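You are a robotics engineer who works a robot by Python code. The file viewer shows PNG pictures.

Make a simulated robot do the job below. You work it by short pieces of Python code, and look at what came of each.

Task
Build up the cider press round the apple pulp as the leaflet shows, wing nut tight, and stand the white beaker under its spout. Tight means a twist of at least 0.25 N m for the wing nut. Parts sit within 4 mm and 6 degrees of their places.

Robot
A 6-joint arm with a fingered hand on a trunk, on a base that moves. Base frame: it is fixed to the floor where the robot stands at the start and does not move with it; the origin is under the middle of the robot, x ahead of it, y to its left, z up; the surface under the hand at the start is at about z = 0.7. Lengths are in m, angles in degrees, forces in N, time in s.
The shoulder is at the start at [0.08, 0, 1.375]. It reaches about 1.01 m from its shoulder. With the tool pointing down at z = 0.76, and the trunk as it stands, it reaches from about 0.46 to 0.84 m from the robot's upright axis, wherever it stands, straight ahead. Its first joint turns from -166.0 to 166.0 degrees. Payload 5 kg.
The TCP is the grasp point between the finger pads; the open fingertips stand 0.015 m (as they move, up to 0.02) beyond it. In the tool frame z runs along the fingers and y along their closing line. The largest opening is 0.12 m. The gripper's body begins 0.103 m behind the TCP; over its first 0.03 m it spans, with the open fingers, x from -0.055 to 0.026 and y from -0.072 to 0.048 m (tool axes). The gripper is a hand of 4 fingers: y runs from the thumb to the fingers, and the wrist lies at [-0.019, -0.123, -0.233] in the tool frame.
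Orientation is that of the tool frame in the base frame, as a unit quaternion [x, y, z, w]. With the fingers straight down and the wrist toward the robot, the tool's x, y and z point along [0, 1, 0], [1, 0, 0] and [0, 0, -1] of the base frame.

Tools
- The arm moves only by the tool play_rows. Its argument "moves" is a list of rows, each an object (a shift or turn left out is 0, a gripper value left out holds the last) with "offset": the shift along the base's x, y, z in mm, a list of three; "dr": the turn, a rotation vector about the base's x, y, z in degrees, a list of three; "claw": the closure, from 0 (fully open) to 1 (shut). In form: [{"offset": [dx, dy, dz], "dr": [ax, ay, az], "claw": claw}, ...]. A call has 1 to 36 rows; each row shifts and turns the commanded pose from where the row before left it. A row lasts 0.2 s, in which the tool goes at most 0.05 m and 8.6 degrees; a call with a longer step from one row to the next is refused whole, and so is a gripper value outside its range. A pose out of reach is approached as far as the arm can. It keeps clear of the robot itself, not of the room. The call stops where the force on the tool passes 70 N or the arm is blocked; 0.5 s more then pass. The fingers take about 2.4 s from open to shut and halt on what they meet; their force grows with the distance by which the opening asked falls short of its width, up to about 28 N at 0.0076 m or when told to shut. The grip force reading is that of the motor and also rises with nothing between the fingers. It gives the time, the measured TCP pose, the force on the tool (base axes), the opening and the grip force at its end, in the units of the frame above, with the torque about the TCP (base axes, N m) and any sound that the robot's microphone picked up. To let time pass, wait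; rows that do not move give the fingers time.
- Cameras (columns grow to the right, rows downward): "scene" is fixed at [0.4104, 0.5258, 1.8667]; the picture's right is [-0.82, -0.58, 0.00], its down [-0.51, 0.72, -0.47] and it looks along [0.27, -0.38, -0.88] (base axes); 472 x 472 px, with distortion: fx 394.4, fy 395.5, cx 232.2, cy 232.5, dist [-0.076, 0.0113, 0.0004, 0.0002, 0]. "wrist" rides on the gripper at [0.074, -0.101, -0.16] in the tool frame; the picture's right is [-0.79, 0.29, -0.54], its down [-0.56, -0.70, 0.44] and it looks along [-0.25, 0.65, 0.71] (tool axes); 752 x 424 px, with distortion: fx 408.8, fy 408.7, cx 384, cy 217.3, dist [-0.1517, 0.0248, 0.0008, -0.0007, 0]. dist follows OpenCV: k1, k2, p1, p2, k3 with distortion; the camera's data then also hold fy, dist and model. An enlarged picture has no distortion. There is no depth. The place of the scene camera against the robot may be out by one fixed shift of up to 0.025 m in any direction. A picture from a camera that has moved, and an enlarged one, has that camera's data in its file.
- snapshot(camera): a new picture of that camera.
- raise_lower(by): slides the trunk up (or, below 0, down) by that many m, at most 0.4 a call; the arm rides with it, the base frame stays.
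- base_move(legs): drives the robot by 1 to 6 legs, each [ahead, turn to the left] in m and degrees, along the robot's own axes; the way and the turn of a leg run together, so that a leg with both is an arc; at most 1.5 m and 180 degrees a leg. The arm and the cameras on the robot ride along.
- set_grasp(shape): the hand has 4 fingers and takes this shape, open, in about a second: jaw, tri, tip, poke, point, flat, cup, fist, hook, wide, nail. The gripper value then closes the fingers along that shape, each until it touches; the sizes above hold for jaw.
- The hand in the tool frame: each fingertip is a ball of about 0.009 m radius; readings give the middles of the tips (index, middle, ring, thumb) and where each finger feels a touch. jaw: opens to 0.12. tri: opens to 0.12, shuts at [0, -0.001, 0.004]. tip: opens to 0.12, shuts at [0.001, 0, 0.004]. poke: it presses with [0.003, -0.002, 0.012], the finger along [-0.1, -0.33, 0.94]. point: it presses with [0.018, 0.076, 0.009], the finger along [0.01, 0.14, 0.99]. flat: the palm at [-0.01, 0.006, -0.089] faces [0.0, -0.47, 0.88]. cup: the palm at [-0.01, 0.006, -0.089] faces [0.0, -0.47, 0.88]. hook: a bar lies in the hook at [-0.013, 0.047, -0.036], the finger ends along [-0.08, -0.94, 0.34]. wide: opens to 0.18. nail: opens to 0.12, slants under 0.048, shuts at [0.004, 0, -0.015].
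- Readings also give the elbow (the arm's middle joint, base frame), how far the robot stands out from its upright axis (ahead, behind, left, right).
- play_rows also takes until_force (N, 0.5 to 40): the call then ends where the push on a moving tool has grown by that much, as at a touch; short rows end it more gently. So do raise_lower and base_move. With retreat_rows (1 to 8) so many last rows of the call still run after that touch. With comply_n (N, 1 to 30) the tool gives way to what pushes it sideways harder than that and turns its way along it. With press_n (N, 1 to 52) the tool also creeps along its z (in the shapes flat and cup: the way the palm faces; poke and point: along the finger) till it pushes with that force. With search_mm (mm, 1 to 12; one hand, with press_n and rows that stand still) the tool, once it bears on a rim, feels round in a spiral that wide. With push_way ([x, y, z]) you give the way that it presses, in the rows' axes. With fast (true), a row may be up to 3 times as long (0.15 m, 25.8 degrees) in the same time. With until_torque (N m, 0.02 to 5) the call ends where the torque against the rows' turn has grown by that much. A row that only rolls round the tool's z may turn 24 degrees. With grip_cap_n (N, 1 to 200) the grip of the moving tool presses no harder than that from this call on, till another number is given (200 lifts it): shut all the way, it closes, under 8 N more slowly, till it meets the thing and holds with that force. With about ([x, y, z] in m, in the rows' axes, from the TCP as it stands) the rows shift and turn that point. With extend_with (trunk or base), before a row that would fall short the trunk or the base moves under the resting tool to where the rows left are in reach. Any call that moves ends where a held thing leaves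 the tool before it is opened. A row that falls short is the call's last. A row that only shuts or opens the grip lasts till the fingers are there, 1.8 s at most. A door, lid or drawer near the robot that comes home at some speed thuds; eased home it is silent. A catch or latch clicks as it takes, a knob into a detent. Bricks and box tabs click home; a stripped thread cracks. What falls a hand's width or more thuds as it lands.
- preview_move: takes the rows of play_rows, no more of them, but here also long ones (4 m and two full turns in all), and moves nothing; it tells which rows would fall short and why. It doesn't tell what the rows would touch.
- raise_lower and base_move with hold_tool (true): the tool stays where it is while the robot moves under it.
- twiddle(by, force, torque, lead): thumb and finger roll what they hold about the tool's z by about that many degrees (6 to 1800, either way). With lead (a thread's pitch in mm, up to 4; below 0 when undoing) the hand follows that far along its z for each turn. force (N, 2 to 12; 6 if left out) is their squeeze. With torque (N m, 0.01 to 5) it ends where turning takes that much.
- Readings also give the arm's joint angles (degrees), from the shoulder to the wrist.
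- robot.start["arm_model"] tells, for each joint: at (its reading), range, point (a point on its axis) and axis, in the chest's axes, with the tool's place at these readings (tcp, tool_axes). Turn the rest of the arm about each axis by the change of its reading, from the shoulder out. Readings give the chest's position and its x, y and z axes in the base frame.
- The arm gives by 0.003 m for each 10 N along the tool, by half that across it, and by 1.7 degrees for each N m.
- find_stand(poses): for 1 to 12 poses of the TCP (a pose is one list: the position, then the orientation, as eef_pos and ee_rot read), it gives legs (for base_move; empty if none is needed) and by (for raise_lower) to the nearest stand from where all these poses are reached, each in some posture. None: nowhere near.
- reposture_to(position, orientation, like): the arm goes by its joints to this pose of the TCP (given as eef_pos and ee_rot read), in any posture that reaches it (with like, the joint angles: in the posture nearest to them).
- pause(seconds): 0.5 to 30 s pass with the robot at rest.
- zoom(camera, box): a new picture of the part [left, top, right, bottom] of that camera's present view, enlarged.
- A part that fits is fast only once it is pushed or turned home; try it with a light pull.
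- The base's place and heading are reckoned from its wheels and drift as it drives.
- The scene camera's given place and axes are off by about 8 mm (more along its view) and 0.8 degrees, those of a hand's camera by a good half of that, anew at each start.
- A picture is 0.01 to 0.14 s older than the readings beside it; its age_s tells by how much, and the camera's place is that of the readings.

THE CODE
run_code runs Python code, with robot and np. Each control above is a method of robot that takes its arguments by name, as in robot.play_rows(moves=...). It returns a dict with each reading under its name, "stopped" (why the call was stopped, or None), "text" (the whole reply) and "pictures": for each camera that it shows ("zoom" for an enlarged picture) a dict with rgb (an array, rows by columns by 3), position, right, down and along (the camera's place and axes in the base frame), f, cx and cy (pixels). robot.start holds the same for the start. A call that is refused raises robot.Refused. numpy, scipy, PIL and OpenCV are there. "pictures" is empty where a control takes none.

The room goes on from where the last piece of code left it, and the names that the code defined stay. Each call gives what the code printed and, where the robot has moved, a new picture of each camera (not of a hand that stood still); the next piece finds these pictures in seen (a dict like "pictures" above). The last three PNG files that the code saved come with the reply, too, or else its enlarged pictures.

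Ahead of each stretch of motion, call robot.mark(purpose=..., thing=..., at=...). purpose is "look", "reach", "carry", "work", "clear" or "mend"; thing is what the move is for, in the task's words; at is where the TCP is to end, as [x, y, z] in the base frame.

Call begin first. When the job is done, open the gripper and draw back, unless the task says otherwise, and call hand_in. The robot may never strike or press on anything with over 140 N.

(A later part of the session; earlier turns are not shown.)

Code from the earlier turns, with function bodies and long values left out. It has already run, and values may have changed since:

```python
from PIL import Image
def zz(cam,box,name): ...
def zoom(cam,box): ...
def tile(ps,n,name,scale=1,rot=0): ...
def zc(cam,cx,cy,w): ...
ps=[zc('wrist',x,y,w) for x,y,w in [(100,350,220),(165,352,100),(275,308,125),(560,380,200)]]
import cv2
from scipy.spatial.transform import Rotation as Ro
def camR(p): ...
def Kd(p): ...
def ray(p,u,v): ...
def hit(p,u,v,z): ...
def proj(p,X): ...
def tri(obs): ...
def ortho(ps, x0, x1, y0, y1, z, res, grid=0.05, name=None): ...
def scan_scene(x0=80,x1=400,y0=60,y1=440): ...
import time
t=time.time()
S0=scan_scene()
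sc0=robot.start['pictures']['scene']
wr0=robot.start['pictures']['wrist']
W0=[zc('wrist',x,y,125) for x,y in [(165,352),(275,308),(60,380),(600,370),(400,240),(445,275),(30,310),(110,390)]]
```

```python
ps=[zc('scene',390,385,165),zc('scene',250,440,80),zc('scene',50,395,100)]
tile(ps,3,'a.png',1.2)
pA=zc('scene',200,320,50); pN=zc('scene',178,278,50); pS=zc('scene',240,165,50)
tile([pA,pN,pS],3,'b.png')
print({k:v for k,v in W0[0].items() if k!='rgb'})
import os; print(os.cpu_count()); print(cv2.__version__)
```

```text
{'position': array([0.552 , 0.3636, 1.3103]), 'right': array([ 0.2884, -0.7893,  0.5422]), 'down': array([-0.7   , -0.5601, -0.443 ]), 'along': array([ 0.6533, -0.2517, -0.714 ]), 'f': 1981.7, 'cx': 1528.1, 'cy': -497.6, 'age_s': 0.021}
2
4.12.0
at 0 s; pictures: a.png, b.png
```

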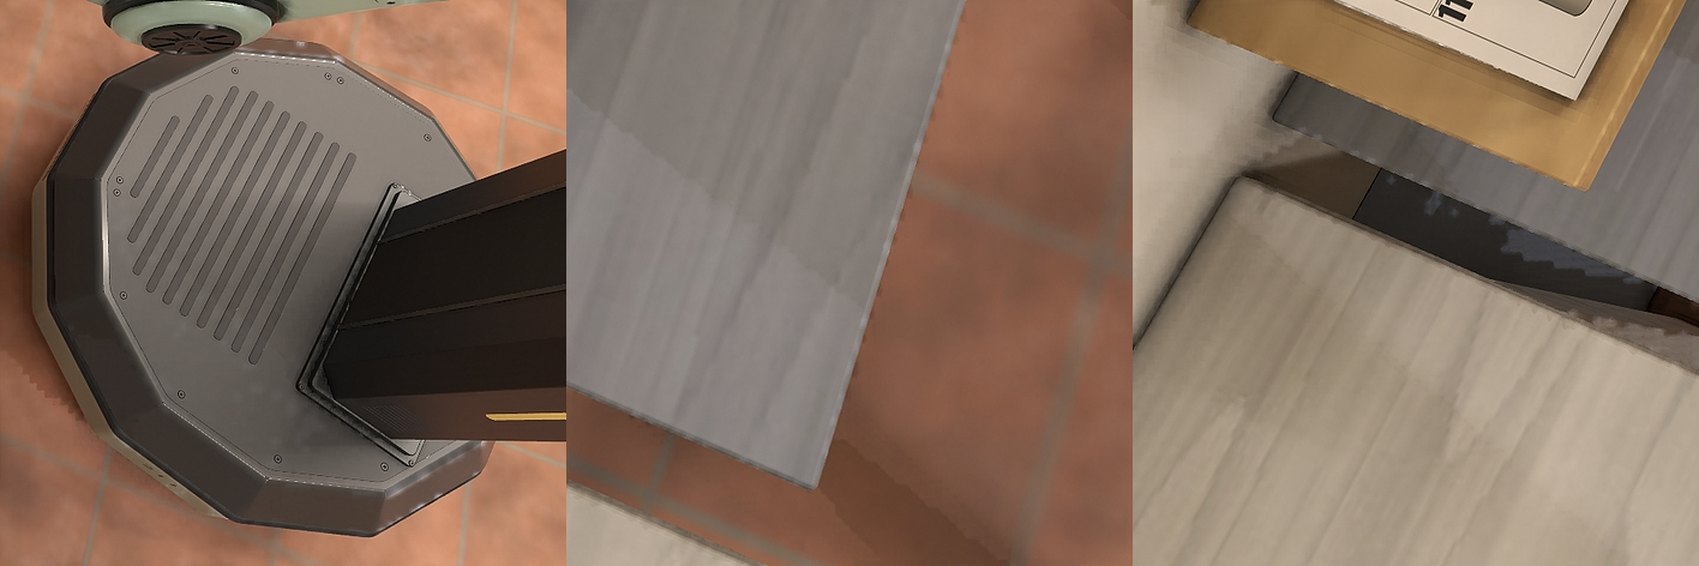

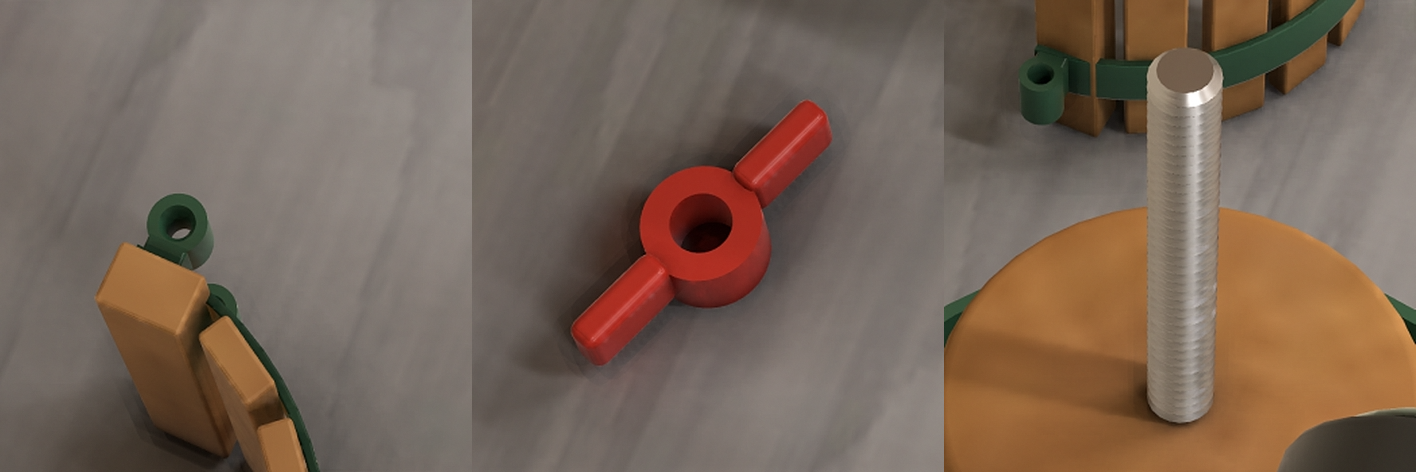

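```python
print('eye',tri([(pA,177.5,220),(W0[0],478,177)]))
print('nut',tri([(pN,228,223),(W0[1],398,197)]))
print('spindle',tri([(pS,242,71),(W0[3],466,192)]))
def scan_wrist(w=188,region=(0,0,752,424),ov=0.88):
    ps=[]; h=w*424/752
    x0,y0,x1,y1=region
    nx=max(1,int(np.ceil((x1-x0-w)/(w*ov)))+1); ny=max(1,int(np.ceil((y1-y0-h)/(h*ov)))+1)
    for x in np.linspace(x0+w/2,x1-w/2,nx):
        for y in np.linspace(y0+h/2,y1-h/2,ny):
            ps.append(zc('wrist',x,y,w))
    return ps
WS0=scan_wrist()
print(len(WS0))
S0+= [zc('scene',x,y,78) for x,y in [(39,250),(39,310),(39,350),(70,200)]]
a=ortho([sc0]+S0,0.5,1.25,-0.2,0.7,0.70,0.001,0.1)
b=ortho([wr0]+WS0,0.5,1.25,-0.2,0.7,0.70,0.001,0.1)
tile([a,b],2,'a.png')
```

```text
eye (array([0.6562, 0.354 , 0.8518]), [0.00018203584268395624, 0.000182035842683869])
nut (array([0.8024, 0.2637, 0.7423]), [0.001174180640170569, 0.0011741806401704758])
spindle (array([ 0.7684, -0.015 ,  1.0949]), [0.0005518945356859652, 0.0005518945356861034])
25
at 0 s; pictures: a.png
```

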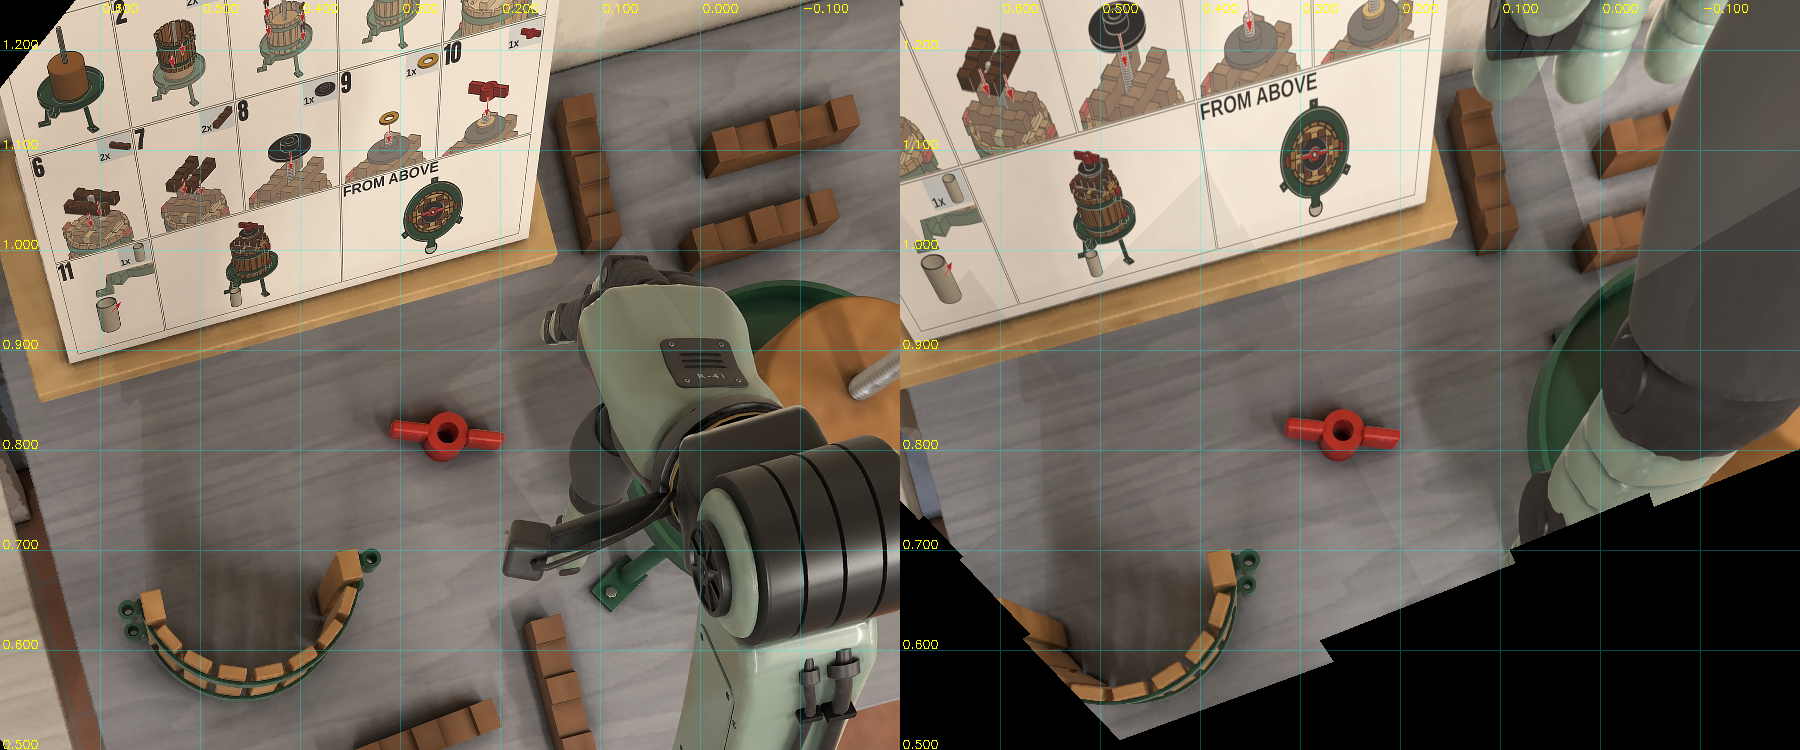

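```python
AM=robot.start['arm_model']
q_at=np.array(AM['at']); PT=np.array(AM['point']); AX=np.array(AM['axis']); RNG=np.array(AM['range'])
TCP0=np.array(AM['tcp']); R0=np.array(AM['tool_axes']).T
U_,_,V_=np.linalg.svd(R0); R0=U_@V_
JI=[0,1,3,4,5,6]
def rot(a,deg): 
    a=np.array(a,float); return Ro.from_rotvec(a/np.linalg.norm(a)*np.radians(deg)).as_matrix()
def Rz(d): return rot([0,0,1],d)
def fk(q):
    R=np.eye(3);t=np.zeros(3);pts={};axs={}
    for i in JI:
        pts[i]=R@PT[i]+t; axs[i]=R@AX[i]
        Ri=rot(AX[i],q[i]-q_at[i]); 
        t=R@(PT[i]-Ri@PT[i])+t; R=R@Ri
    return R@TCP0+t,R@R0,pts,axs
def ik(p,R,q0):
    q=np.array(q0,float).copy()
    for it in range(60):
        pp,RR,pts,axs=fk(q)
        e=np.r_[p-pp,0.3*Ro.from_matrix(R@RR.T).as_rotvec()]
        if np.linalg.norm(e)<1e-4: return q,True
        J=np.array([np.r_[np.cross(axs[i],pp-pts[i]),0.3*axs[i]] for i in JI]).T
        dq=np.linalg.solve(J.T@J+1e-4*np.eye(6),J.T@e)
        dq=np.degrees(dq); m=np.abs(dq).max()
        if m>25: dq*=25/m
        q[JI]+=dq
        q[3]=max(q[3],1)
    return q,False
def margin(q): return min(min(q[i]-RNG[i,0],RNG[i,1]-q[i]) for i in JI)
RD=np.array([[0,1,0],[1,0,0],[0,0,-1.]]).T
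def RT(yaw,pitch=0,roll=0):
    # yaw: heading of tool y; pitch>0: fingers swing toward +y(tool) (outward); roll>0: fingers swing toward +x(tool)
    return Rz(yaw)@RD@rot([1,0,0],-pitch)@rot([0,1,0],roll)
def toChest(p,R,st):
    x,y,h,zc_=st; Rb=Rz(h)
    return Rb.T@(np.array(p)-[x,y,zc_]),Rb.T@R
WR=np.array([-0.019,-0.123,-0.233])
def solve(p,R,st,q0=None):
    pc,Rc=toChest(p,R,st)
    if q0 is not None: return ik(pc,Rc,q0)
    w=pc+Rc@WR; a=-np.degrees(np.arctan2(w[1],w[0]-0.08))
    best=None
    for j5 in (0,60,-60):
        q,ok=ik(pc,Rc,[a,30,0,80,j5,-80,0])
        q[[4,6]]=(q[[4,6]]+180)%360-180
        if ok and q[5]<0: return q,ok
        if best is None or ok: best=(q,ok)
    return best
print(R0.T@(PT[5]-TCP0), R0.T@AX[6], np.linalg.norm(PT[3]-PT[1]),np.linalg.norm(PT[5]-PT[3]))
TH=15.0
UU=np.array([np.cos(np.radians(TH)),np.sin(np.radians(TH)),0]); VV=np.array([-UU[1],UU[0],0]); ZZ=np.array([0,0,1.])
def uv(p): return np.array([p[0]*UU[0]+p[1]*UU[1],p[0]*VV[0]+p[1]*VV[1]])
def xy(u,v,z): return u*UU+v*VV+z*ZZ
print(RT(0,30)[:,2],RT(0,0,30)[:,2])
for n,(u_,v_,z) in dict(press=(240,153,1.095),A=(198,372,0.865),B1=(254,338,0.735),B2=(264,292,0.735),B3=(317,174,.735),B4=(188,178,.735),B5=(171,163,.735),B6=(146,206,.735),H1=(287,172,.735),H2=(210,121,.735),plate=(315,142,.725),washer=(285,133,.72),pin1=(305,111,.75),pin4=(335,120,.75),beaker=(280,88,.8),Bmid=(255,115,.865),nut=(177,278,.74)).items():
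    P=hit(sc0,u_,v_,z); print(n,P,uv(P))
```

```text
[-0.0194 -0.123  -0.2329] [0.     0.6018 0.7986] 0.408995904624973 0.342095045272509
[ 0.5    0.    -0.866] [ 0.     0.5   -0.866]
press [0.7591 0.0003 1.095 ] [ 0.7334 -0.1962]
A [0.5624 0.4558 0.865 ] [0.6612 0.2947]
B1 [0.5086 0.2795 0.735 ] [0.5637 0.1384]
B2 [0.5611 0.1477 0.735 ] [ 0.5802 -0.0026]
B3 [ 0.6462 -0.326   0.735 ] [ 0.5398 -0.4822]
B4 [ 1.0074 -0.0481  0.735 ] [ 0.9606 -0.3072]
B5 [ 1.0985 -0.0645  0.735 ] [ 1.0444 -0.3466]
B6 [1.0521 0.1242 0.735 ] [ 1.0484 -0.1524]
H1 [ 0.7375 -0.2714  0.735 ] [ 0.6421 -0.453 ]
H2 [ 1.1051 -0.3067  0.735 ] [ 0.9881 -0.5823]
plate [ 0.7271 -0.4587  0.725 ] [ 0.5836 -0.6313]
washer [ 0.844  -0.4347  0.72  ] [ 0.7028 -0.6383]
pin1 [ 0.8283 -0.5507  0.75  ] [ 0.6576 -0.7463]
pin4 [ 0.7115 -0.5779  0.75  ] [ 0.5377 -0.7423]
beaker [ 0.9487 -0.5514  0.8   ] [ 0.7737 -0.7781]
Bmid [ 0.9158 -0.3227  0.865 ] [ 0.8011 -0.5487]
nut [0.8015 0.2655 0.74  ] [0.8429 0.0491]
at 0 s; pictures: none, as the robot has not moved
```

```python
def onaxis(p,u,v,c):
    o,r=ray(p,u,v); t=((c[0]-o[0])*r[0]+(c[1]-o[1])*r[1])/(r[0]**2+r[1]**2); X=o+t*r
    return X
print('pulp top',onaxis(pS,237,397,[0.7684,-0.015]))
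def orthoT(ps,u0,u1,v0,v1,z,res,grid=0.02,name=None,al=0.25):
    if isinstance(ps,dict): ps=[ps]
    us=np.arange(u1,u0,-res); vs=np.arange(v1,v0,-res)
    A,B=np.meshgrid(us,vs,indexing='ij')
    P=A.reshape(-1,1)*UU+B.reshape(-1,1)*VV+z*ZZ
    out=np.zeros(A.shape+(3,),np.uint8)
    cor=np.array([xy(a,b,z) for a in np.linspace(u0,u1,12) for b in np.linspace(v0,v1,12)])
    for p in ps:
        H,W=p['rgb'].shape[:2]
        c=proj(p,cor); c=c[c[:,0]>-9999]
        if len(c)==0 or c[:,0].max()<0 or c[:,1].max()<0 or c[:,0].min()>W or c[:,1].min()>H: continue
        w=proj(p,P).astype(np.float32).reshape(A.shape+(2,))
        im=cv2.remap(p['rgb'],w[...,0],w[...,1],cv2.INTER_CUBIC)
        m=(w[...,0]>1)&(w[...,0]<W-2)&(w[...,1]>1)&(w[...,1]<H-2)
        out[m]=im[m]
    if grid:
        ov=out.copy(); gu=np.arange(np.ceil(u0/grid)*grid,u1,grid); gv=np.arange(np.ceil(v0/grid)*grid,v1,grid)
        for g in gu:
            r=int(round((u1-g)/res)); cv2.line(ov,(0,r),(out.shape[1],r),(0,255,255),1)
        for g in gv:
            c=int(round((v1-g)/res)); cv2.line(ov,(c,0),(c,out.shape[0]),(0,255,255),1)
        out=cv2.addWeighted(out,1-al,ov,al,0)
        for g in gu: cv2.putText(out,'%.3f'%g,(2,int(round((u1-g)/res))-2),0,0.4,(255,255,0),1)
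        for g in gv: cv2.putText(out,'%.3f'%g,(int(round((v1-g)/res))+2,12),0,0.4,(255,255,0),1)
    if name: Image.fromarray(out).save(name)
    return out
orthoT(S0,0.5,1.1,-0.85,-0.25,0.735,0.0005,0.05,'a.png')
a=orthoT(S0,0.62,0.80,0.15,0.43,0.865,0.0003,0.02)
b=orthoT(S0,0.48,0.66,-0.05,0.23,0.735,0.0003,0.02)
tile([a,b],1,'b.png')
```

```text
pulp top [ 0.7669 -0.016   0.9454]
at 0 s; pictures: a.png, b.png
```

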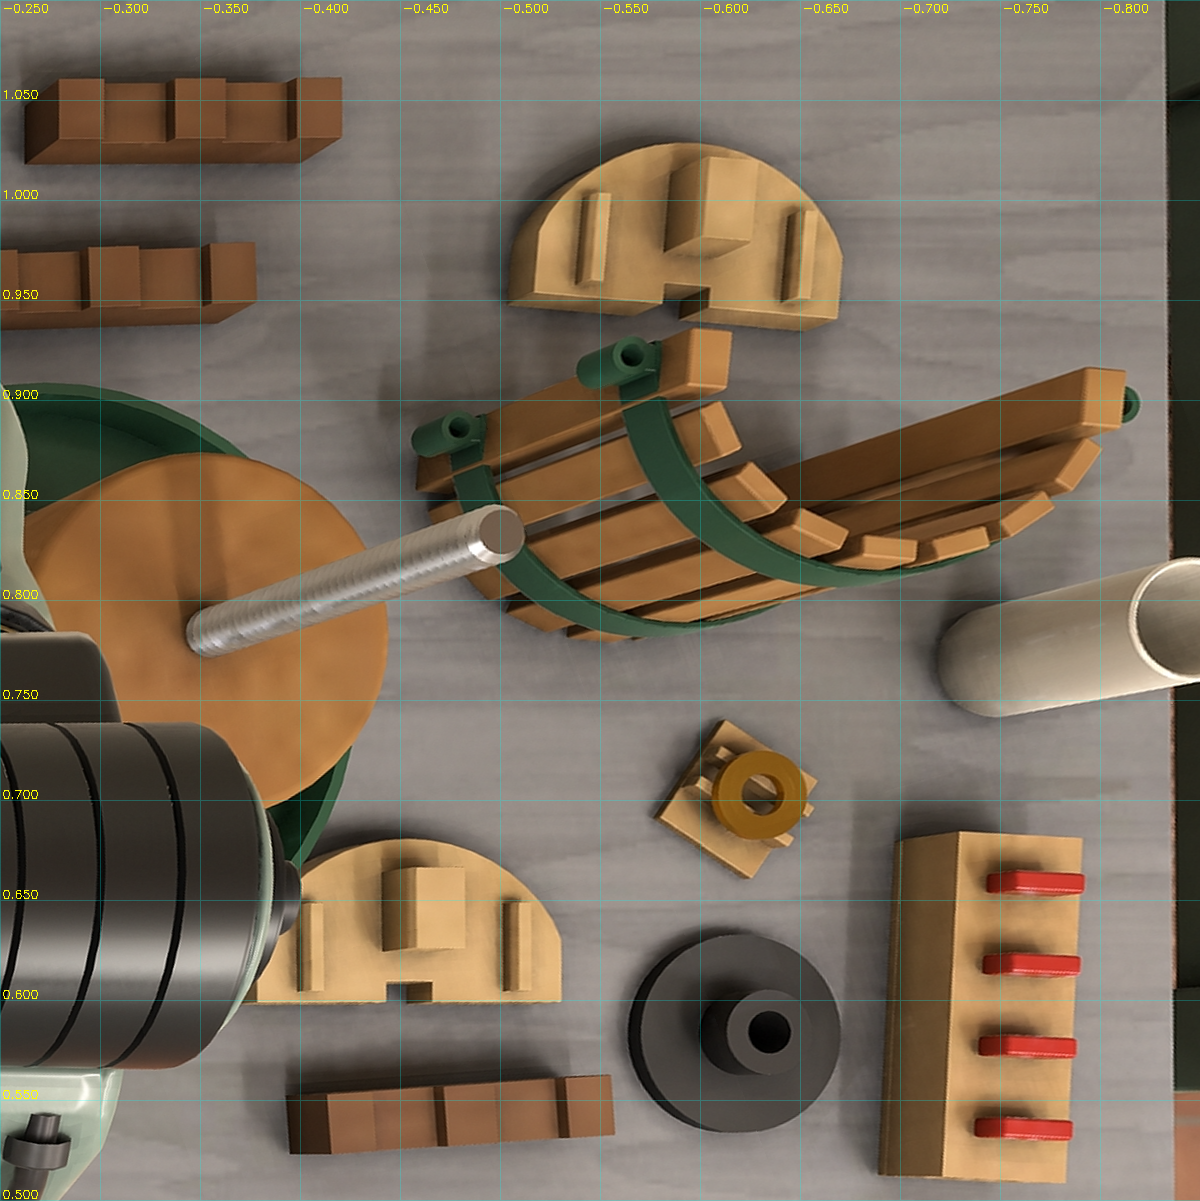

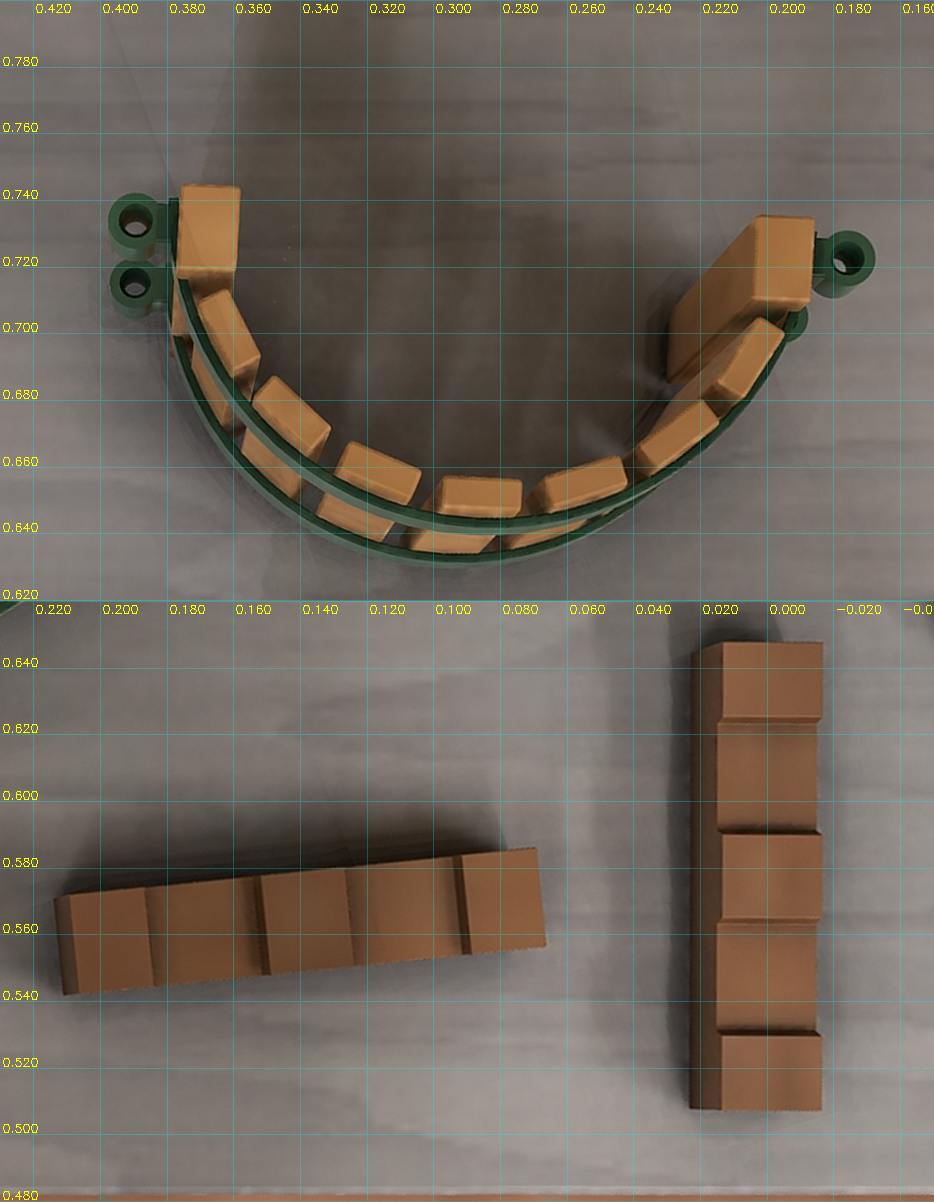

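```python
for n,a,b in [('top right',(74,160),(470,58)),('bot right',(147,227),(364,231)),('bot left',(77,362),(83,119)),('base fr',(158,223),(375,247))]:
    X,e=tri([(sc0,*a),(wr0,*b)]); print(n,X,uv(X),e)
for a in [(197,70),(352,110),(245,460),(22,362)]: print(uv(hit(sc0,*a,0.70)))
PC=np.array([0.7684,-0.015])
def seg(a,b,n): return a[None]+(b-a)[None]*np.linspace(0,1,n)[:,None]
def body(p,R,q,st):
    x,y,h,zc_=st; Rb=Rz(h); o=np.array([x,y,zc_])
    _,_,pts,_=fk(q)
    sh,el,wr=[Rb@pts[i]+o for i in (1,3,5)]
    P=[seg(sh,el,8),seg(el,wr,9)]; r=[np.full(8,0.07),np.full(9,0.06)]
    T=lambda a: p+R@np.array(a)
    P+=[seg(wr,T([-0.017,-0.035,-0.135]),5),seg(T([0.074,-0.101,-0.16]),T([0.0,-0.08,-0.2]),3)]; r+=[np.full(5,0.047),np.full(3,0.028)]
    return np.vstack(P),np.concatenate(r)
def dcyl(P,c,r,z1):
    dr=np.hypot(P[:,0]-c[0],P[:,1]-c[1])-r; dz=P[:,2]-z1
    return np.where((dr>0)&(dz>0),np.hypot(dr,dz),np.maximum(dr,dz))
def dbox(P,u0,u1,v0,v1,z1):
    u=P@UU;v=P@VV
    d=np.stack([np.maximum(u0-u,u-u1),np.maximum(v0-v,v-v1),P[:,2]-z1],1)
    return np.linalg.norm(np.maximum(d,0),axis=1)+np.minimum(d.max(1),0)
OBS={'table':lambda P:dbox(P,0.48,1.2,-0.835,0.445,0.70),'wall':lambda P:1.17-P@UU,
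 'tray':lambda P:dcyl(P,PC,0.16,0.85),'basket':lambda P:dcyl(P,PC,0.10,0.985),'spindle':lambda P:dcyl(P,PC,0.011,1.097),
 'leaf':lambda P:np.maximum(dbox(P,0.99,1.2,-0.115,0.42,1.06),((P[:,2]-0.73)*0.40-(P@UU-1.0)*0.92))}
def clear(p,R,q,st,skip=()):
    P,r=body(p,R,q,st); best=(9,'')
    for n,f in OBS.items():
        if n in skip: continue
        d=(f(P)-r).min()
        if d<best[0]: best=(d,n)
    return best
def ik_an(pc,Rc):
    # analytic first three joints, then wrist
    w=pc+Rc@WRx; d=w-PT[1]; rr=np.hypot(d[0],d[1]); L=np.linalg.norm(d)
    if L>L1+L2-1e-4 or L<0.2: return None
    b=np.degrees(np.arccos(np.clip((L*L-L1*L1-L2*L2)/(2*L1*L2),-1,1)))
    el=np.degrees(np.arctan2(rr,-d[2])); al=np.degrees(np.arccos(np.clip((L*L+L1*L1-L2*L2)/(2*L*L1),-1,1)))
    q=np.zeros(7); q[0]=q_at[0]-(np.degrees(np.arctan2(d[1],d[0]))-AZ0); q[1]=q_at[1]+(el-al-UA0); q[3]=q_at[3]+(b-B0)
    R3=rot(AX[0],q[0]-q_at[0])@rot(AX[1],q[1]-q_at[1])@rot(AX[3],q[3]-q_at[3])
    Rw=R3.T@Rc@R0.T
    # Rw = rot(a5,d5) rot(a6,d6) rot(a7,d7)
    M=F5.T@Rw@rot(AX[5],q_at[5])@F5
    e=Ro.from_matrix(M).as_euler('ZYZ',degrees=True)
    q[4]=q_at[4]+e[0]+180; q[5]=-e[1]; q[6]=q_at[6]+e[2]+180
    q[[4,6]]=(q[[4,6]]+180)%360-180
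    return q
WRx=R0.T@(PT[5]-TCP0); L1=np.linalg.norm(PT[3]-PT[1]); L2=np.linalg.norm(PT[5]-PT[3])
d_=PT[3]-PT[1]; e_=PT[5]-PT[3]
AZ0=np.degrees(np.arctan2(d_[1],d_[0])); UA0=np.degrees(np.arctan2(np.hypot(d_[0],d_[1]),-d_[2])); B0=np.degrees(np.arccos(d_@e_/L1/L2))
z5=AX[4]/np.linalg.norm(AX[4]); y5=AX[5]-z5*(z5@AX[5]); y5/=np.linalg.norm(y5); F5=np.array([np.cross(y5,z5),y5,z5]).T
print(ik_an(TCP0,R0),q_at,B0,UA0)
qq=np.array([20,30,0,70,40,-60,-30.]); pp,RR,_,_=fk(qq); print(ik_an(pp,RR))
```

```text
top right [1.0954 0.2535 1.0834] [ 1.1237 -0.0386] [0.002471805720977506, 0.0024718057209775317]
bot right [0.951  0.2114 0.8213] [ 0.9734 -0.042 ] [0.001993114460705944, 0.001993114460705948]
bot left [0.8385 0.6187 0.821 ] [0.9701 0.3806] [0.0010530814114632786, 0.0010530814114634703]
base fr [0.9259 0.1876 0.8352] [ 0.9429 -0.0585] [0.003452010220067011, 0.0034520102200669505]
[ 1.1672 -0.8706]
[ 0.4848 -0.8729]
[0.4822 0.4413]
[1.1751 0.4381]
[ -30.9887   44.93      0.      103.62    -19.8764 -114.3298   17.1321] [ -30.99   44.93    0.    103.62  -19.87 -114.33   17.14] 91.69704759671438 50.36431944790732
[ 19.992   29.9906   0.      70.0156  39.9918 -59.9947 -29.9919]
at 0 s; pictures: none, as the robot has not moved
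```

```python
OBS['table']=lambda P:dbox(P,0.48,1.2,-0.875,0.445,0.70)
OBS['leaf']=lambda P:np.minimum(dbox(P,0.94,1.2,-0.065,0.42,0.835),np.maximum(dbox(P,0.97,1.2,-0.045,0.39,1.09),((P[:,2]-0.82)*0.5-(P@UU-0.973)*0.866)))
def sol(p,R,st):
    q=ik_an(*toChest(p,R,st)); return q
def RU(yaw,pitch=0,roll=0): return RT(yaw+TH,pitch,roll)
def feas(p,R,x,y,h,skip=(),zs=np.arange(1.05,1.561,0.03),mm=3):
    out=[]
    for z in zs:
        st=(x,y,h,z); q=sol(p,R,st)
        if q is None or margin(q)<mm or q[3]<12: continue
        out.append((round(float(z),2),)+clear(p,R,q,st,skip))
    return out
pu,pv=uv([*PC,0]); print(pu,pv)
POSES={
'A0':[(0.652,0.286,0.84,0,0,0)],
'A180':[(0.652,0.286,0.84,180,0,0)],
'B0':[(0.785,-0.58,0.84,0,0,0)],
'B180':[(0.785,-0.58,0.84,180,0,0)],
'front0':[(pu-.088,pv,0.96,0,0,0)],
'back0':[(pu+.088,pv,0.96,0,0,0)],
'back180':[(pu+.088,pv,0.96,180,0,0)],
'back180up':[(pu+.088,pv,1.02,180,0,0)],
'B4':[(0.961,-0.307,0.725,90,0,r) for r in (0,-20)],
'B5':[(1.045,-0.35,0.725,90,0,r) for r in (0,-20)],
'B6':[(1.05,-0.152,0.725,0,0,r) for r in (0,20,-20)],
'H2':[(0.99,-0.6,0.73,90,0,r) for r in (0,-25)],
'H1':[(0.645,-0.46,0.73,s,0,0) for s in (90,-90)],
'B3':[(0.54,-0.485,0.725,s,0,0) for s in (90,-90)],
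'B2':[(0.578,0,0.725,0,0,0)],
'B1':[(0.564,0.138,0.725,s,0,0) for s in (90,-90)],
'nut':[(0.843,0.047,0.73,s,0,0) for s in (-15,)],
'top':[(pu,pv,1.13,s,0,0) for s in (0,60,-60)],
'pinR':[(pu,pv-0.107,0.875,0,0,45)],
'pinL':[(pu,pv+0.107,0.875,0,0,-45)],
'pinpick':[(0.6,-0.745,0.76,s,0,r) for s,r in ((-90,45),(-90,-45),(90,45),(90,-45))],
}
def show(u0,v0,h):
    x,y,_=xy(u0,v0,0); print('STAND',u0,v0,h)
    for n,L in POSES.items():
        s=''
        for a in L:
            f=feas(xy(*a[:3]),RU(*a[3:]),x,y,h,skip=('basket',) if n[:2] in('fr','ba') else ())
            g=[k for k in f if k[1]>0.005]
            s+=' | %s '%(a[3:],)+('%.2f-%.2f c%.3f'%(g[0][0],g[-1][0],max(k[1] for k in g)) if g else ('COLL %s %.3f'%(max(f,key=lambda k:k[1])[2],max(k[1] for k in f)) if f else 'X'))
        print('  ',n,s)
show(0.14,-0.25,15); show(0.26,-0.25,15); show(0.26,-0.15,15)
```

```text
0.7383351192439822 -0.21336544165111293
STAND 0.14 -0.25 15
   A0  | (0, 0, 0) 1.08-1.50 c0.228
   A180  | (180, 0, 0) X
   B0  | (0, 0, 0) 1.08-1.56 c0.170
   B180  | (180, 0, 0) X
   front0  | (0, 0, 0) 1.32-1.56 c0.066
   back0  | (0, 0, 0) COLL spindle -0.014
   back180  | (180, 0, 0) X
   back180up  | (180, 0, 0) X
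   B4  | (90, 0, 0) X | (90, 0, -20) 1.11-1.20 c0.009
   B5  | (90, 0, 0) X | (90, 0, -20) X
   B6  | (0, 0, 0) COLL basket -0.071 | (0, 0, 20) COLL basket -0.086 | (0, 0, -20) COLL basket -0.064
   H2  | (90, 0, 0) X | (90, 0, -25) X
   H1  | (90, 0, 0) 1.35-1.44 c0.086 | (-90, 0, 0) 1.20-1.56 c0.007
   B3  | (90, 0, 0) 1.41-1.50 c0.113 | (-90, 0, 0) 1.17-1.56 c0.034
   B2  | (0, 0, 0) 1.11-1.56 c0.070
   B1  | (90, 0, 0) 1.11-1.53 c0.098 | (-90, 0, 0) 1.38-1.38 c0.113
   nut  | (-15, 0, 0) 1.08-1.41 c0.056
   top  | (0, 0, 0) 1.47-1.56 c0.123 | (60, 0, 0) 1.53-1.56 c0.123 | (-60, 0, 0) X
   pinR  | (0, 0, 45) 1.11-1.56 c0.070
   pinL  | (0, 0, -45) 1.14-1.56 c0.047
   pinpick  | (-90, 0, 45) 1.05-1.53 c0.096 | (-90, 0, -45) 1.05-1.29 c0.093 | (90, 0, 45) X | (90, 0, -45) 1.23-1.23 c0.101
STAND 0.26 -0.25 15
   A0  | (0, 0, 0) 1.20-1.56 c0.228
   A180  | (180, 0, 0) 1.32-1.32 c0.196
   B0  | (0, 0, 0) 1.17-1.56 c0.170
   B180  | (180, 0, 0) 1.44-1.44 c0.164
   front0  | (0, 0, 0) 1.47-1.56 c0.066
   back0  | (0, 0, 0) COLL spindle -0.014
   back180  | (180, 0, 0) X
   back180up  | (180, 0, 0) X
   B4  | (90, 0, 0) 1.29-1.29 c0.012 | (90, 0, -20) 1.38-1.41 c0.025
   B5  | (90, 0, 0) X | (90, 0, -20) 1.26-1.26 c0.031
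   B6  | (0, 0, 0) COLL spindle -0.052 | (0, 0, 20) COLL basket -0.055 | (0, 0, -20) COLL basket -0.028
   H2  | (90, 0, 0) X | (90, 0, -25) 1.05-1.05 c0.105
   H1  | (90, 0, 0) 1.44-1.53 c0.086 | (-90, 0, 0) 1.20-1.56 c0.007
   B3  | (90, 0, 0) 1.47-1.56 c0.113 | (-90, 0, 0) 1.20-1.56 c0.034
   B2  | (0, 0, 0) 1.17-1.56 c0.070
   B1  | (90, 0, 0) 1.14-1.56 c0.098 | (-90, 0, 0) 1.41-1.44 c0.113
   nut  | (-15, 0, 0) 1.17-1.53 c0.056
   top  | (0, 0, 0) 1.53-1.56 c0.123 | (60, 0, 0) X | (-60, 0, 0) X
   pinR  | (0, 0, 45) 1.20-1.56 c0.070
   pinL  | (0, 0, -45) 1.26-1.56 c0.047
   pinpick  | (-90, 0, 45) 1.05-1.53 c0.096 | (-90, 0, -45) 1.11-1.44 c0.093 | (90, 0, 45) X | (90, 0, -45) X
STAND 0.26 -0.15 15
   A0  | (0, 0, 0) 1.23-1.56 c0.228
   A180  | (180, 0, 0) 1.44-1.47 c0.221
   B0  | (0, 0, 0) 1.14-1.56 c0.170
   B180  | (180, 0, 0) X
   front0  | (0, 0, 0) 1.44-1.56 c0.066
   back0  | (0, 0, 0) COLL spindle -0.014
   back180  | (180, 0, 0) X
   back180up  | (180, 0, 0) X
   B4  | (90, 0, 0) COLL basket -0.004 | (90, 0, -20) COLL basket -0.003
   B5  | (90, 0, 0) X | (90, 0, -20) COLL basket -0.047
   B6  | (0, 0, 0) COLL basket -0.035 | (0, 0, 20) COLL spindle -0.066 | (0, 0, -20) COLL leaf -0.013
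   H2  | (90, 0, 0) X | (90, 0, -25) X
   H1  | (90, 0, 0) 1.41-1.47 c0.086 | (-90, 0, 0) 1.20-1.56 c0.007
   B3  | (90, 0, 0) 1.44-1.50 c0.113 | (-90, 0, 0) 1.14-1.56 c0.034
   B2  | (0, 0, 0) 1.23-1.56 c0.070
   B1  | (90, 0, 0) 1.14-1.56 c0.098 | (-90, 0, 0) 1.47-1.53 c0.113
   nut  | (-15, 0, 0) 1.17-1.56 c0.056
   top  | (0, 0, 0) 1.50-1.56 c0.123 | (60, 0, 0) X | (-60, 0, 0) X
   pinR  | (0, 0, 45) 1.26-1.56 c0.070
   pinL  | (0, 0, -45) 1.20-1.56 c0.047
   pinpick  | (-90, 0, 45) 1.05-1.47 c0.096 | (-90, 0, -45) 1.05-1.35 c0.093 | (90, 0, 45) X | (90, 0, -45) X
at 0 s; pictures: none, as the robot has not moved
```

```python
POSES={
'A180':[(0.652,0.286,z,180,-10,0) for z in (0.845,0.92,1.0)],
'A90':[(0.72,0.2,z,90,-10,0) for z in (1.0,1.1)],
'back0':[(pu+.088+d,pv,z,0,-10,0) for d,z in ((0,0.965),(0.025,1.11))],
'B0':[(0.785,-0.58,z,0,10,0) for z in (0.845,1.0)],
'front0':[(pu-.088,pv,z,0,10,0) for z in (0.965,1.1)],
'pinR':[(pu,pv-0.107,z,0,0,45) for z in (0.875,1.0)],
'pinL':[(pu,pv+0.107,z,0,0,-45) for z in (0.875,1.0)],
'pinpick':[(0.6,-0.745,0.76,s,0,r) for s,r in ((-90,45),(-90,-45),(90,45),(90,-45))],
}
show(0.16,-0.12,15); show(0.16,-0.05,15); show(0.14,-0.16,15)
pb=zc('scene',385,385,170)
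ortho([pb],-0.4,0.4,-0.4,0.4,0.15,0.001,0.1,'a.png');
```

```text
STAND 0.16 -0.12 15
   A180  | (180, -10, 0) 1.41-1.44 c0.237 | (180, -10, 0) 1.47-1.53 c0.309 | (180, -10, 0) 1.56-1.56 c0.349
   A90  | (90, -10, 0) 1.41-1.56 c0.258 | (90, -10, 0) 1.50-1.56 c0.274
   back0  | (0, -10, 0) 1.32-1.56 c0.015 | (0, -10, 0) 1.44-1.56 c0.131
   B0  | (0, 10, 0) 1.05-1.47 c0.169 | (0, 10, 0) 1.05-1.56 c0.228
   front0  | (0, 10, 0) 1.35-1.56 c0.089 | (0, 10, 0) 1.47-1.56 c0.141
   pinR  | (0, 0, 45) 1.14-1.53 c0.070 | (0, 0, 45) 1.26-1.56 c0.106
   pinL  | (0, 0, -45) 1.11-1.56 c0.047 | (0, 0, -45) 1.23-1.56 c0.107
   pinpick  | (-90, 0, 45) 1.05-1.41 c0.096 | (-90, 0, -45) 1.05-1.14 c0.093 | (90, 0, 45) X | (90, 0, -45) X
STAND 0.16 -0.05 15
   A180  | (180, -10, 0) 1.47-1.53 c0.237 | (180, -10, 0) 1.53-1.56 c0.309 | (180, -10, 0) X
   A90  | (90, -10, 0) 1.44-1.56 c0.265 | (90, -10, 0) 1.56-1.56 c0.287
   back0  | (0, -10, 0) 1.29-1.56 c0.015 | (0, -10, 0) 1.41-1.56 c0.131
   B0  | (0, 10, 0) 1.05-1.38 c0.169 | (0, 10, 0) 1.05-1.53 c0.228
   front0  | (0, 10, 0) 1.29-1.56 c0.089 | (0, 10, 0) 1.41-1.56 c0.141
   pinR  | (0, 0, 45) 1.17-1.47 c0.070 | (0, 0, 45) 1.29-1.56 c0.106
   pinL  | (0, 0, -45) 1.14-1.56 c0.047 | (0, 0, -45) 1.23-1.56 c0.107
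   pinpick  | (-90, 0, 45) 1.05-1.35 c0.096 | (-90, 0, -45) X | (90, 0, 45) X | (90, 0, -45) X
STAND 0.14 -0.16 15
   A180  | (180, -10, 0) 1.35-1.38 c0.237 | (180, -10, 0) 1.41-1.44 c0.309 | (180, -10, 0) 1.50-1.53 c0.349
   A90  | (90, -10, 0) 1.38-1.56 c0.257 | (90, -10, 0) 1.47-1.56 c0.282
   back0  | (0, -10, 0) 1.29-1.56 c0.015 | (0, -10, 0) 1.41-1.56 c0.131
   B0  | (0, 10, 0) 1.05-1.50 c0.169 | (0, 10, 0) 1.05-1.56 c0.228
   front0  | (0, 10, 0) 1.32-1.56 c0.089 | (0, 10, 0) 1.47-1.56 c0.141
   pinR  | (0, 0, 45) 1.11-1.56 c0.070 | (0, 0, 45) 1.23-1.56 c0.106
   pinL  | (0, 0, -45) 1.11-1.56 c0.047 | (0, 0, -45) 1.23-1.56 c0.107
   pinpick  | (-90, 0, 45) 1.05-1.44 c0.096 | (-90, 0, -45) 1.05-1.20 c0.093 | (90, 0, 45) X | (90, 0, -45) X
at 0 s; pictures: a.png
```

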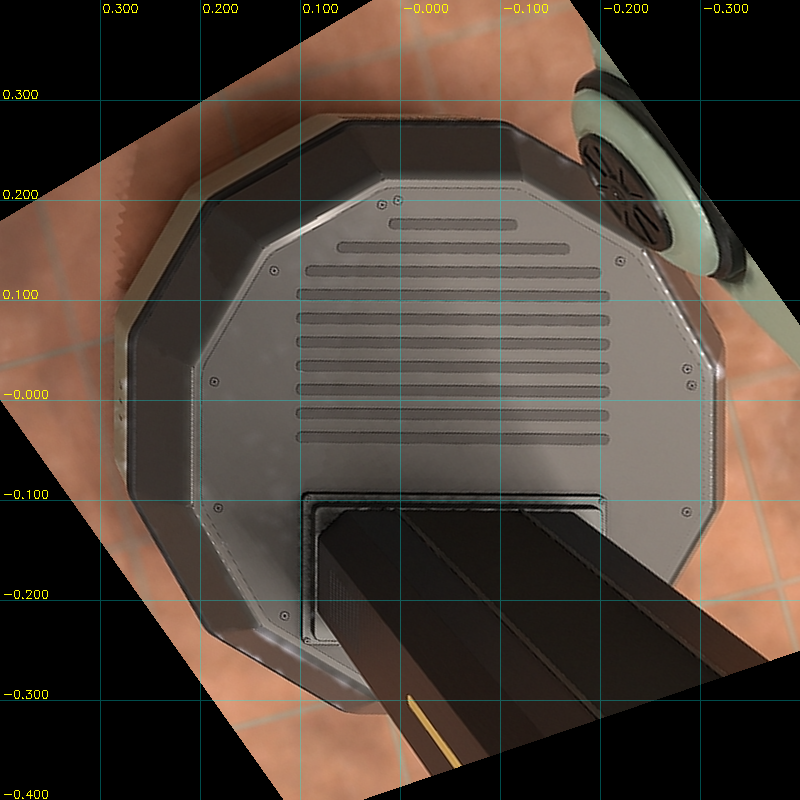

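```python
LOG=[]
def upd(r):
    global cur,P_,R_,ST
    cur=r; P_=np.array(r['eef_pos'],float); R_=Ro.from_quat(r['ee_rot']).as_matrix()
    c=r['chest position']; ax=np.array(r['chest axes'])
    ST=(c[0],c[1],float(np.degrees(np.arctan2(ax[0][1],ax[0][0]))),c[2])
    LOG.append({k:v for k,v in r.items() if k!='pictures'})
    return r
def ypr(R):
    M=RD.T@Rz(-TH)@R
    Mb=Rz(-TH)@R; y=Mb[:,1]
    yaw=np.degrees(np.arctan2(y[1],y[0])); pitch=np.degrees(np.arcsin(y[2]))
    Rr=RU(yaw,pitch,0).T@R; roll=np.degrees(np.arctan2(Rr[0,2],Rr[0,0]))
    return np.round([yaw,pitch,roll],1)
def uvz(p): return np.r_[uv(p),p[2]]
def rep(r=None):
    r=r or cur
    print('t',r['t'],'stop',r['stopped'],'uvz',uvz(P_),'ypr',ypr(R_),'F',r['ft_force'],'T',r['wrist_torque'],'w',r['grip_width'],'gf',r['grasp_force'],'trunk %.3f'%ST[3],'q',r['joint angles'])
    known=('t:','eef_pos','ee_rot','ft_force','wrist_torque','grip_width','grasp_force','shape','fingertips','joint angles','elbow','trunk travel','robot x','stands out','chest ')
    for l in r['text'].split('\n'):
        if not l.startswith(known): print('   >',l)
upd(robot.start)
VIEWS=[dict(name='start',P=P_.copy(),R=R_.copy(),stand=0,raw=wr0,ps=WS0)]
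robot.mark(purpose='reach',thing='first basket half',at=[float(a) for a in xy(0.652,0.286,0.845)])
upd(robot.raise_lower(by=0.135)); rep()
VIEWS.append(dict(name='raised',P=P_.copy(),R=R_.copy(),stand=0,raw=robot.snapshot(camera='wrist')['pictures']['wrist'],ps=scan_wrist()))
upd(robot.base_move(legs=[[0,-11.5],[0.188,0]])); rep(); print(cur['text'])
```

```text
t 2.2 stop None uvz [0.7073 0.1123 1.2855] ypr [-15.   0.   0.] F [0.0, 0.9, 0.0] T [-0.02, -0.01, 0.03] w 0.1197 gf 0.0 trunk 1.510 q [-31.0, 45.0, 0.0, 103.5, -19.9, -114.3, 17.2]
t 5.3 stop None uvz [ 0.8838 -0.1117  1.2863] ypr [-26.2  -0.    0.2] F [-1.1, -0.5, 0.6] T [-0.03, -0.03, -0.02] w 0.1194 gf 0.0 trunk 1.510 q [-31.0, 45.0, 0.0, 103.6, -19.9, -114.4, 17.1]
t: 5.3
eef_pos: [0.8826, 0.1209, 1.2863]
ee_rot: [0.773, 0.635, 0.001, -0.001]
ft_force: [-1.1, -0.5, 0.6]
wrist_torque: [-0.03, -0.03, -0.02]
grip_width: 0.1194
grasp_force: 0.0
shape: jaw
fingertips: [[0.0076, 0.0672, 0.0043], [-0.0148, 0.0685, 0.0049], [-0.036, 0.0687, -0.0001], [0.0007, -0.0689, 0.0013]]
joint angles: [-31.0, 45.0, 0.0, 103.6, -19.9, -114.4, 17.1]
elbow: [0.5588, 0.0521, 1.2463]
trunk travel left (down, up): [-0.789, 0.051]
robot x, y, heading: [0.1852, -0.0407, -11.1]
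stands out: [0.744, 0.296, 0.381, 0.338]
chest position: [0.1846, -0.0365, 1.5097]
chest axes: [[0.981, -0.1941, 0.0007], [0.1941, 0.981, -0.0001], [-0.0006, 0.0003, 1.0]]
at 5 s; pictures: scene, wrist, 149_zoom.png, 150_zoom.png, 151_zoom.png
```

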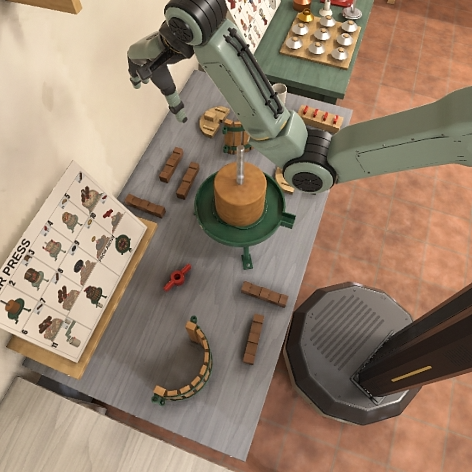

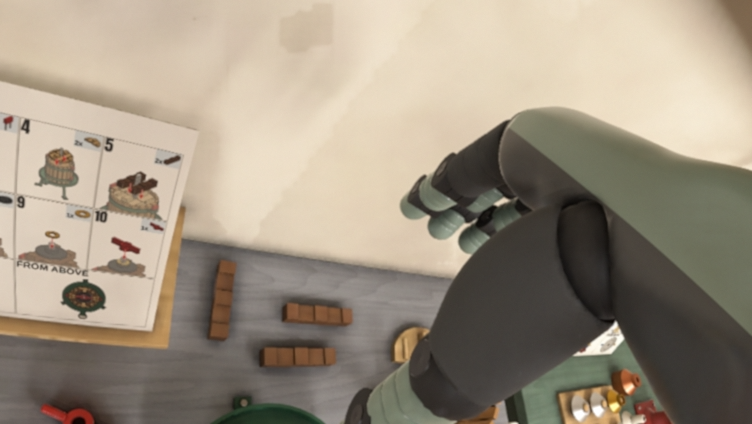

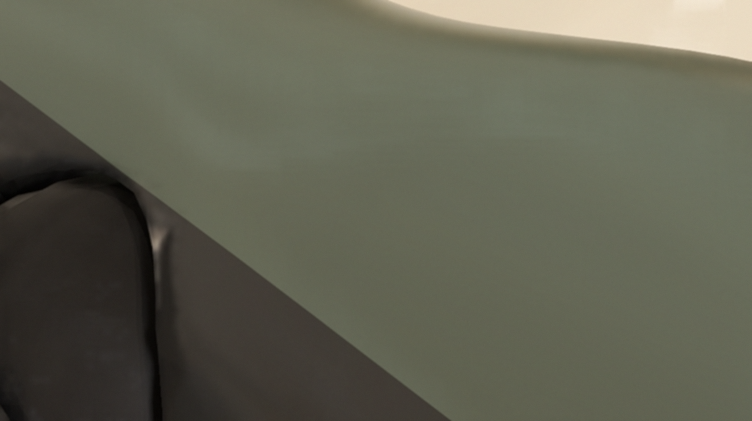

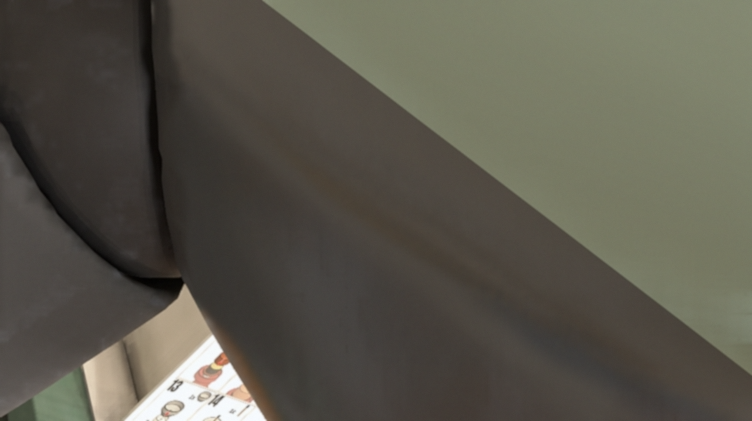

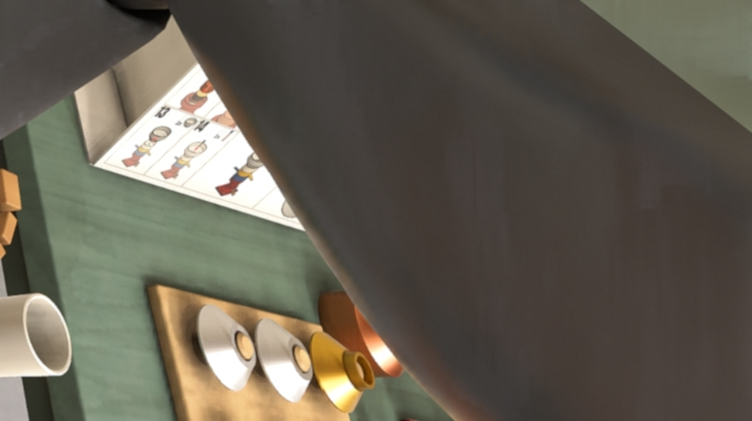

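```python
STAND=1
def addview(name,region=(0,0,752,424),w=188):
    raw=robot.snapshot(camera='wrist')['pictures']['wrist']
    v=dict(name=name,P=P_.copy(),R=R_.copy(),stand=STAND,raw=raw,ps=scan_wrist(w,region))
    VIEWS.append(v); return v
v=addview('stand1',(0,60,520,424))
S1=[zc('scene',x,y,78) for x in (205,267) for y in (175,237,290)]
pp=zc('scene',245,212,110)
Image.fromarray(pp['rgb']).resize((1180,1180),Image.LANCZOS).save('a.png')
orthoT(S1,0.52,0.96,-0.44,0.02,0.82,0.0004,0.05,'b.png');
for v in VIEWS:
    print(v['R'].T@(v['raw']['position']-v['P']), Ro.from_matrix(v['R'].T@camR(v['raw'])).as_rotvec(degrees=True))
```

```text
[ 0.0733 -0.102  -0.1587] [-34.8314  48.1017 140.5429]
[ 0.0722 -0.1022 -0.1595] [-34.8294  48.0101 140.5159]
[ 0.0736 -0.1022 -0.1606] [-35.1072  48.0367 140.5319]
at 5 s; pictures: a.png, b.png
```

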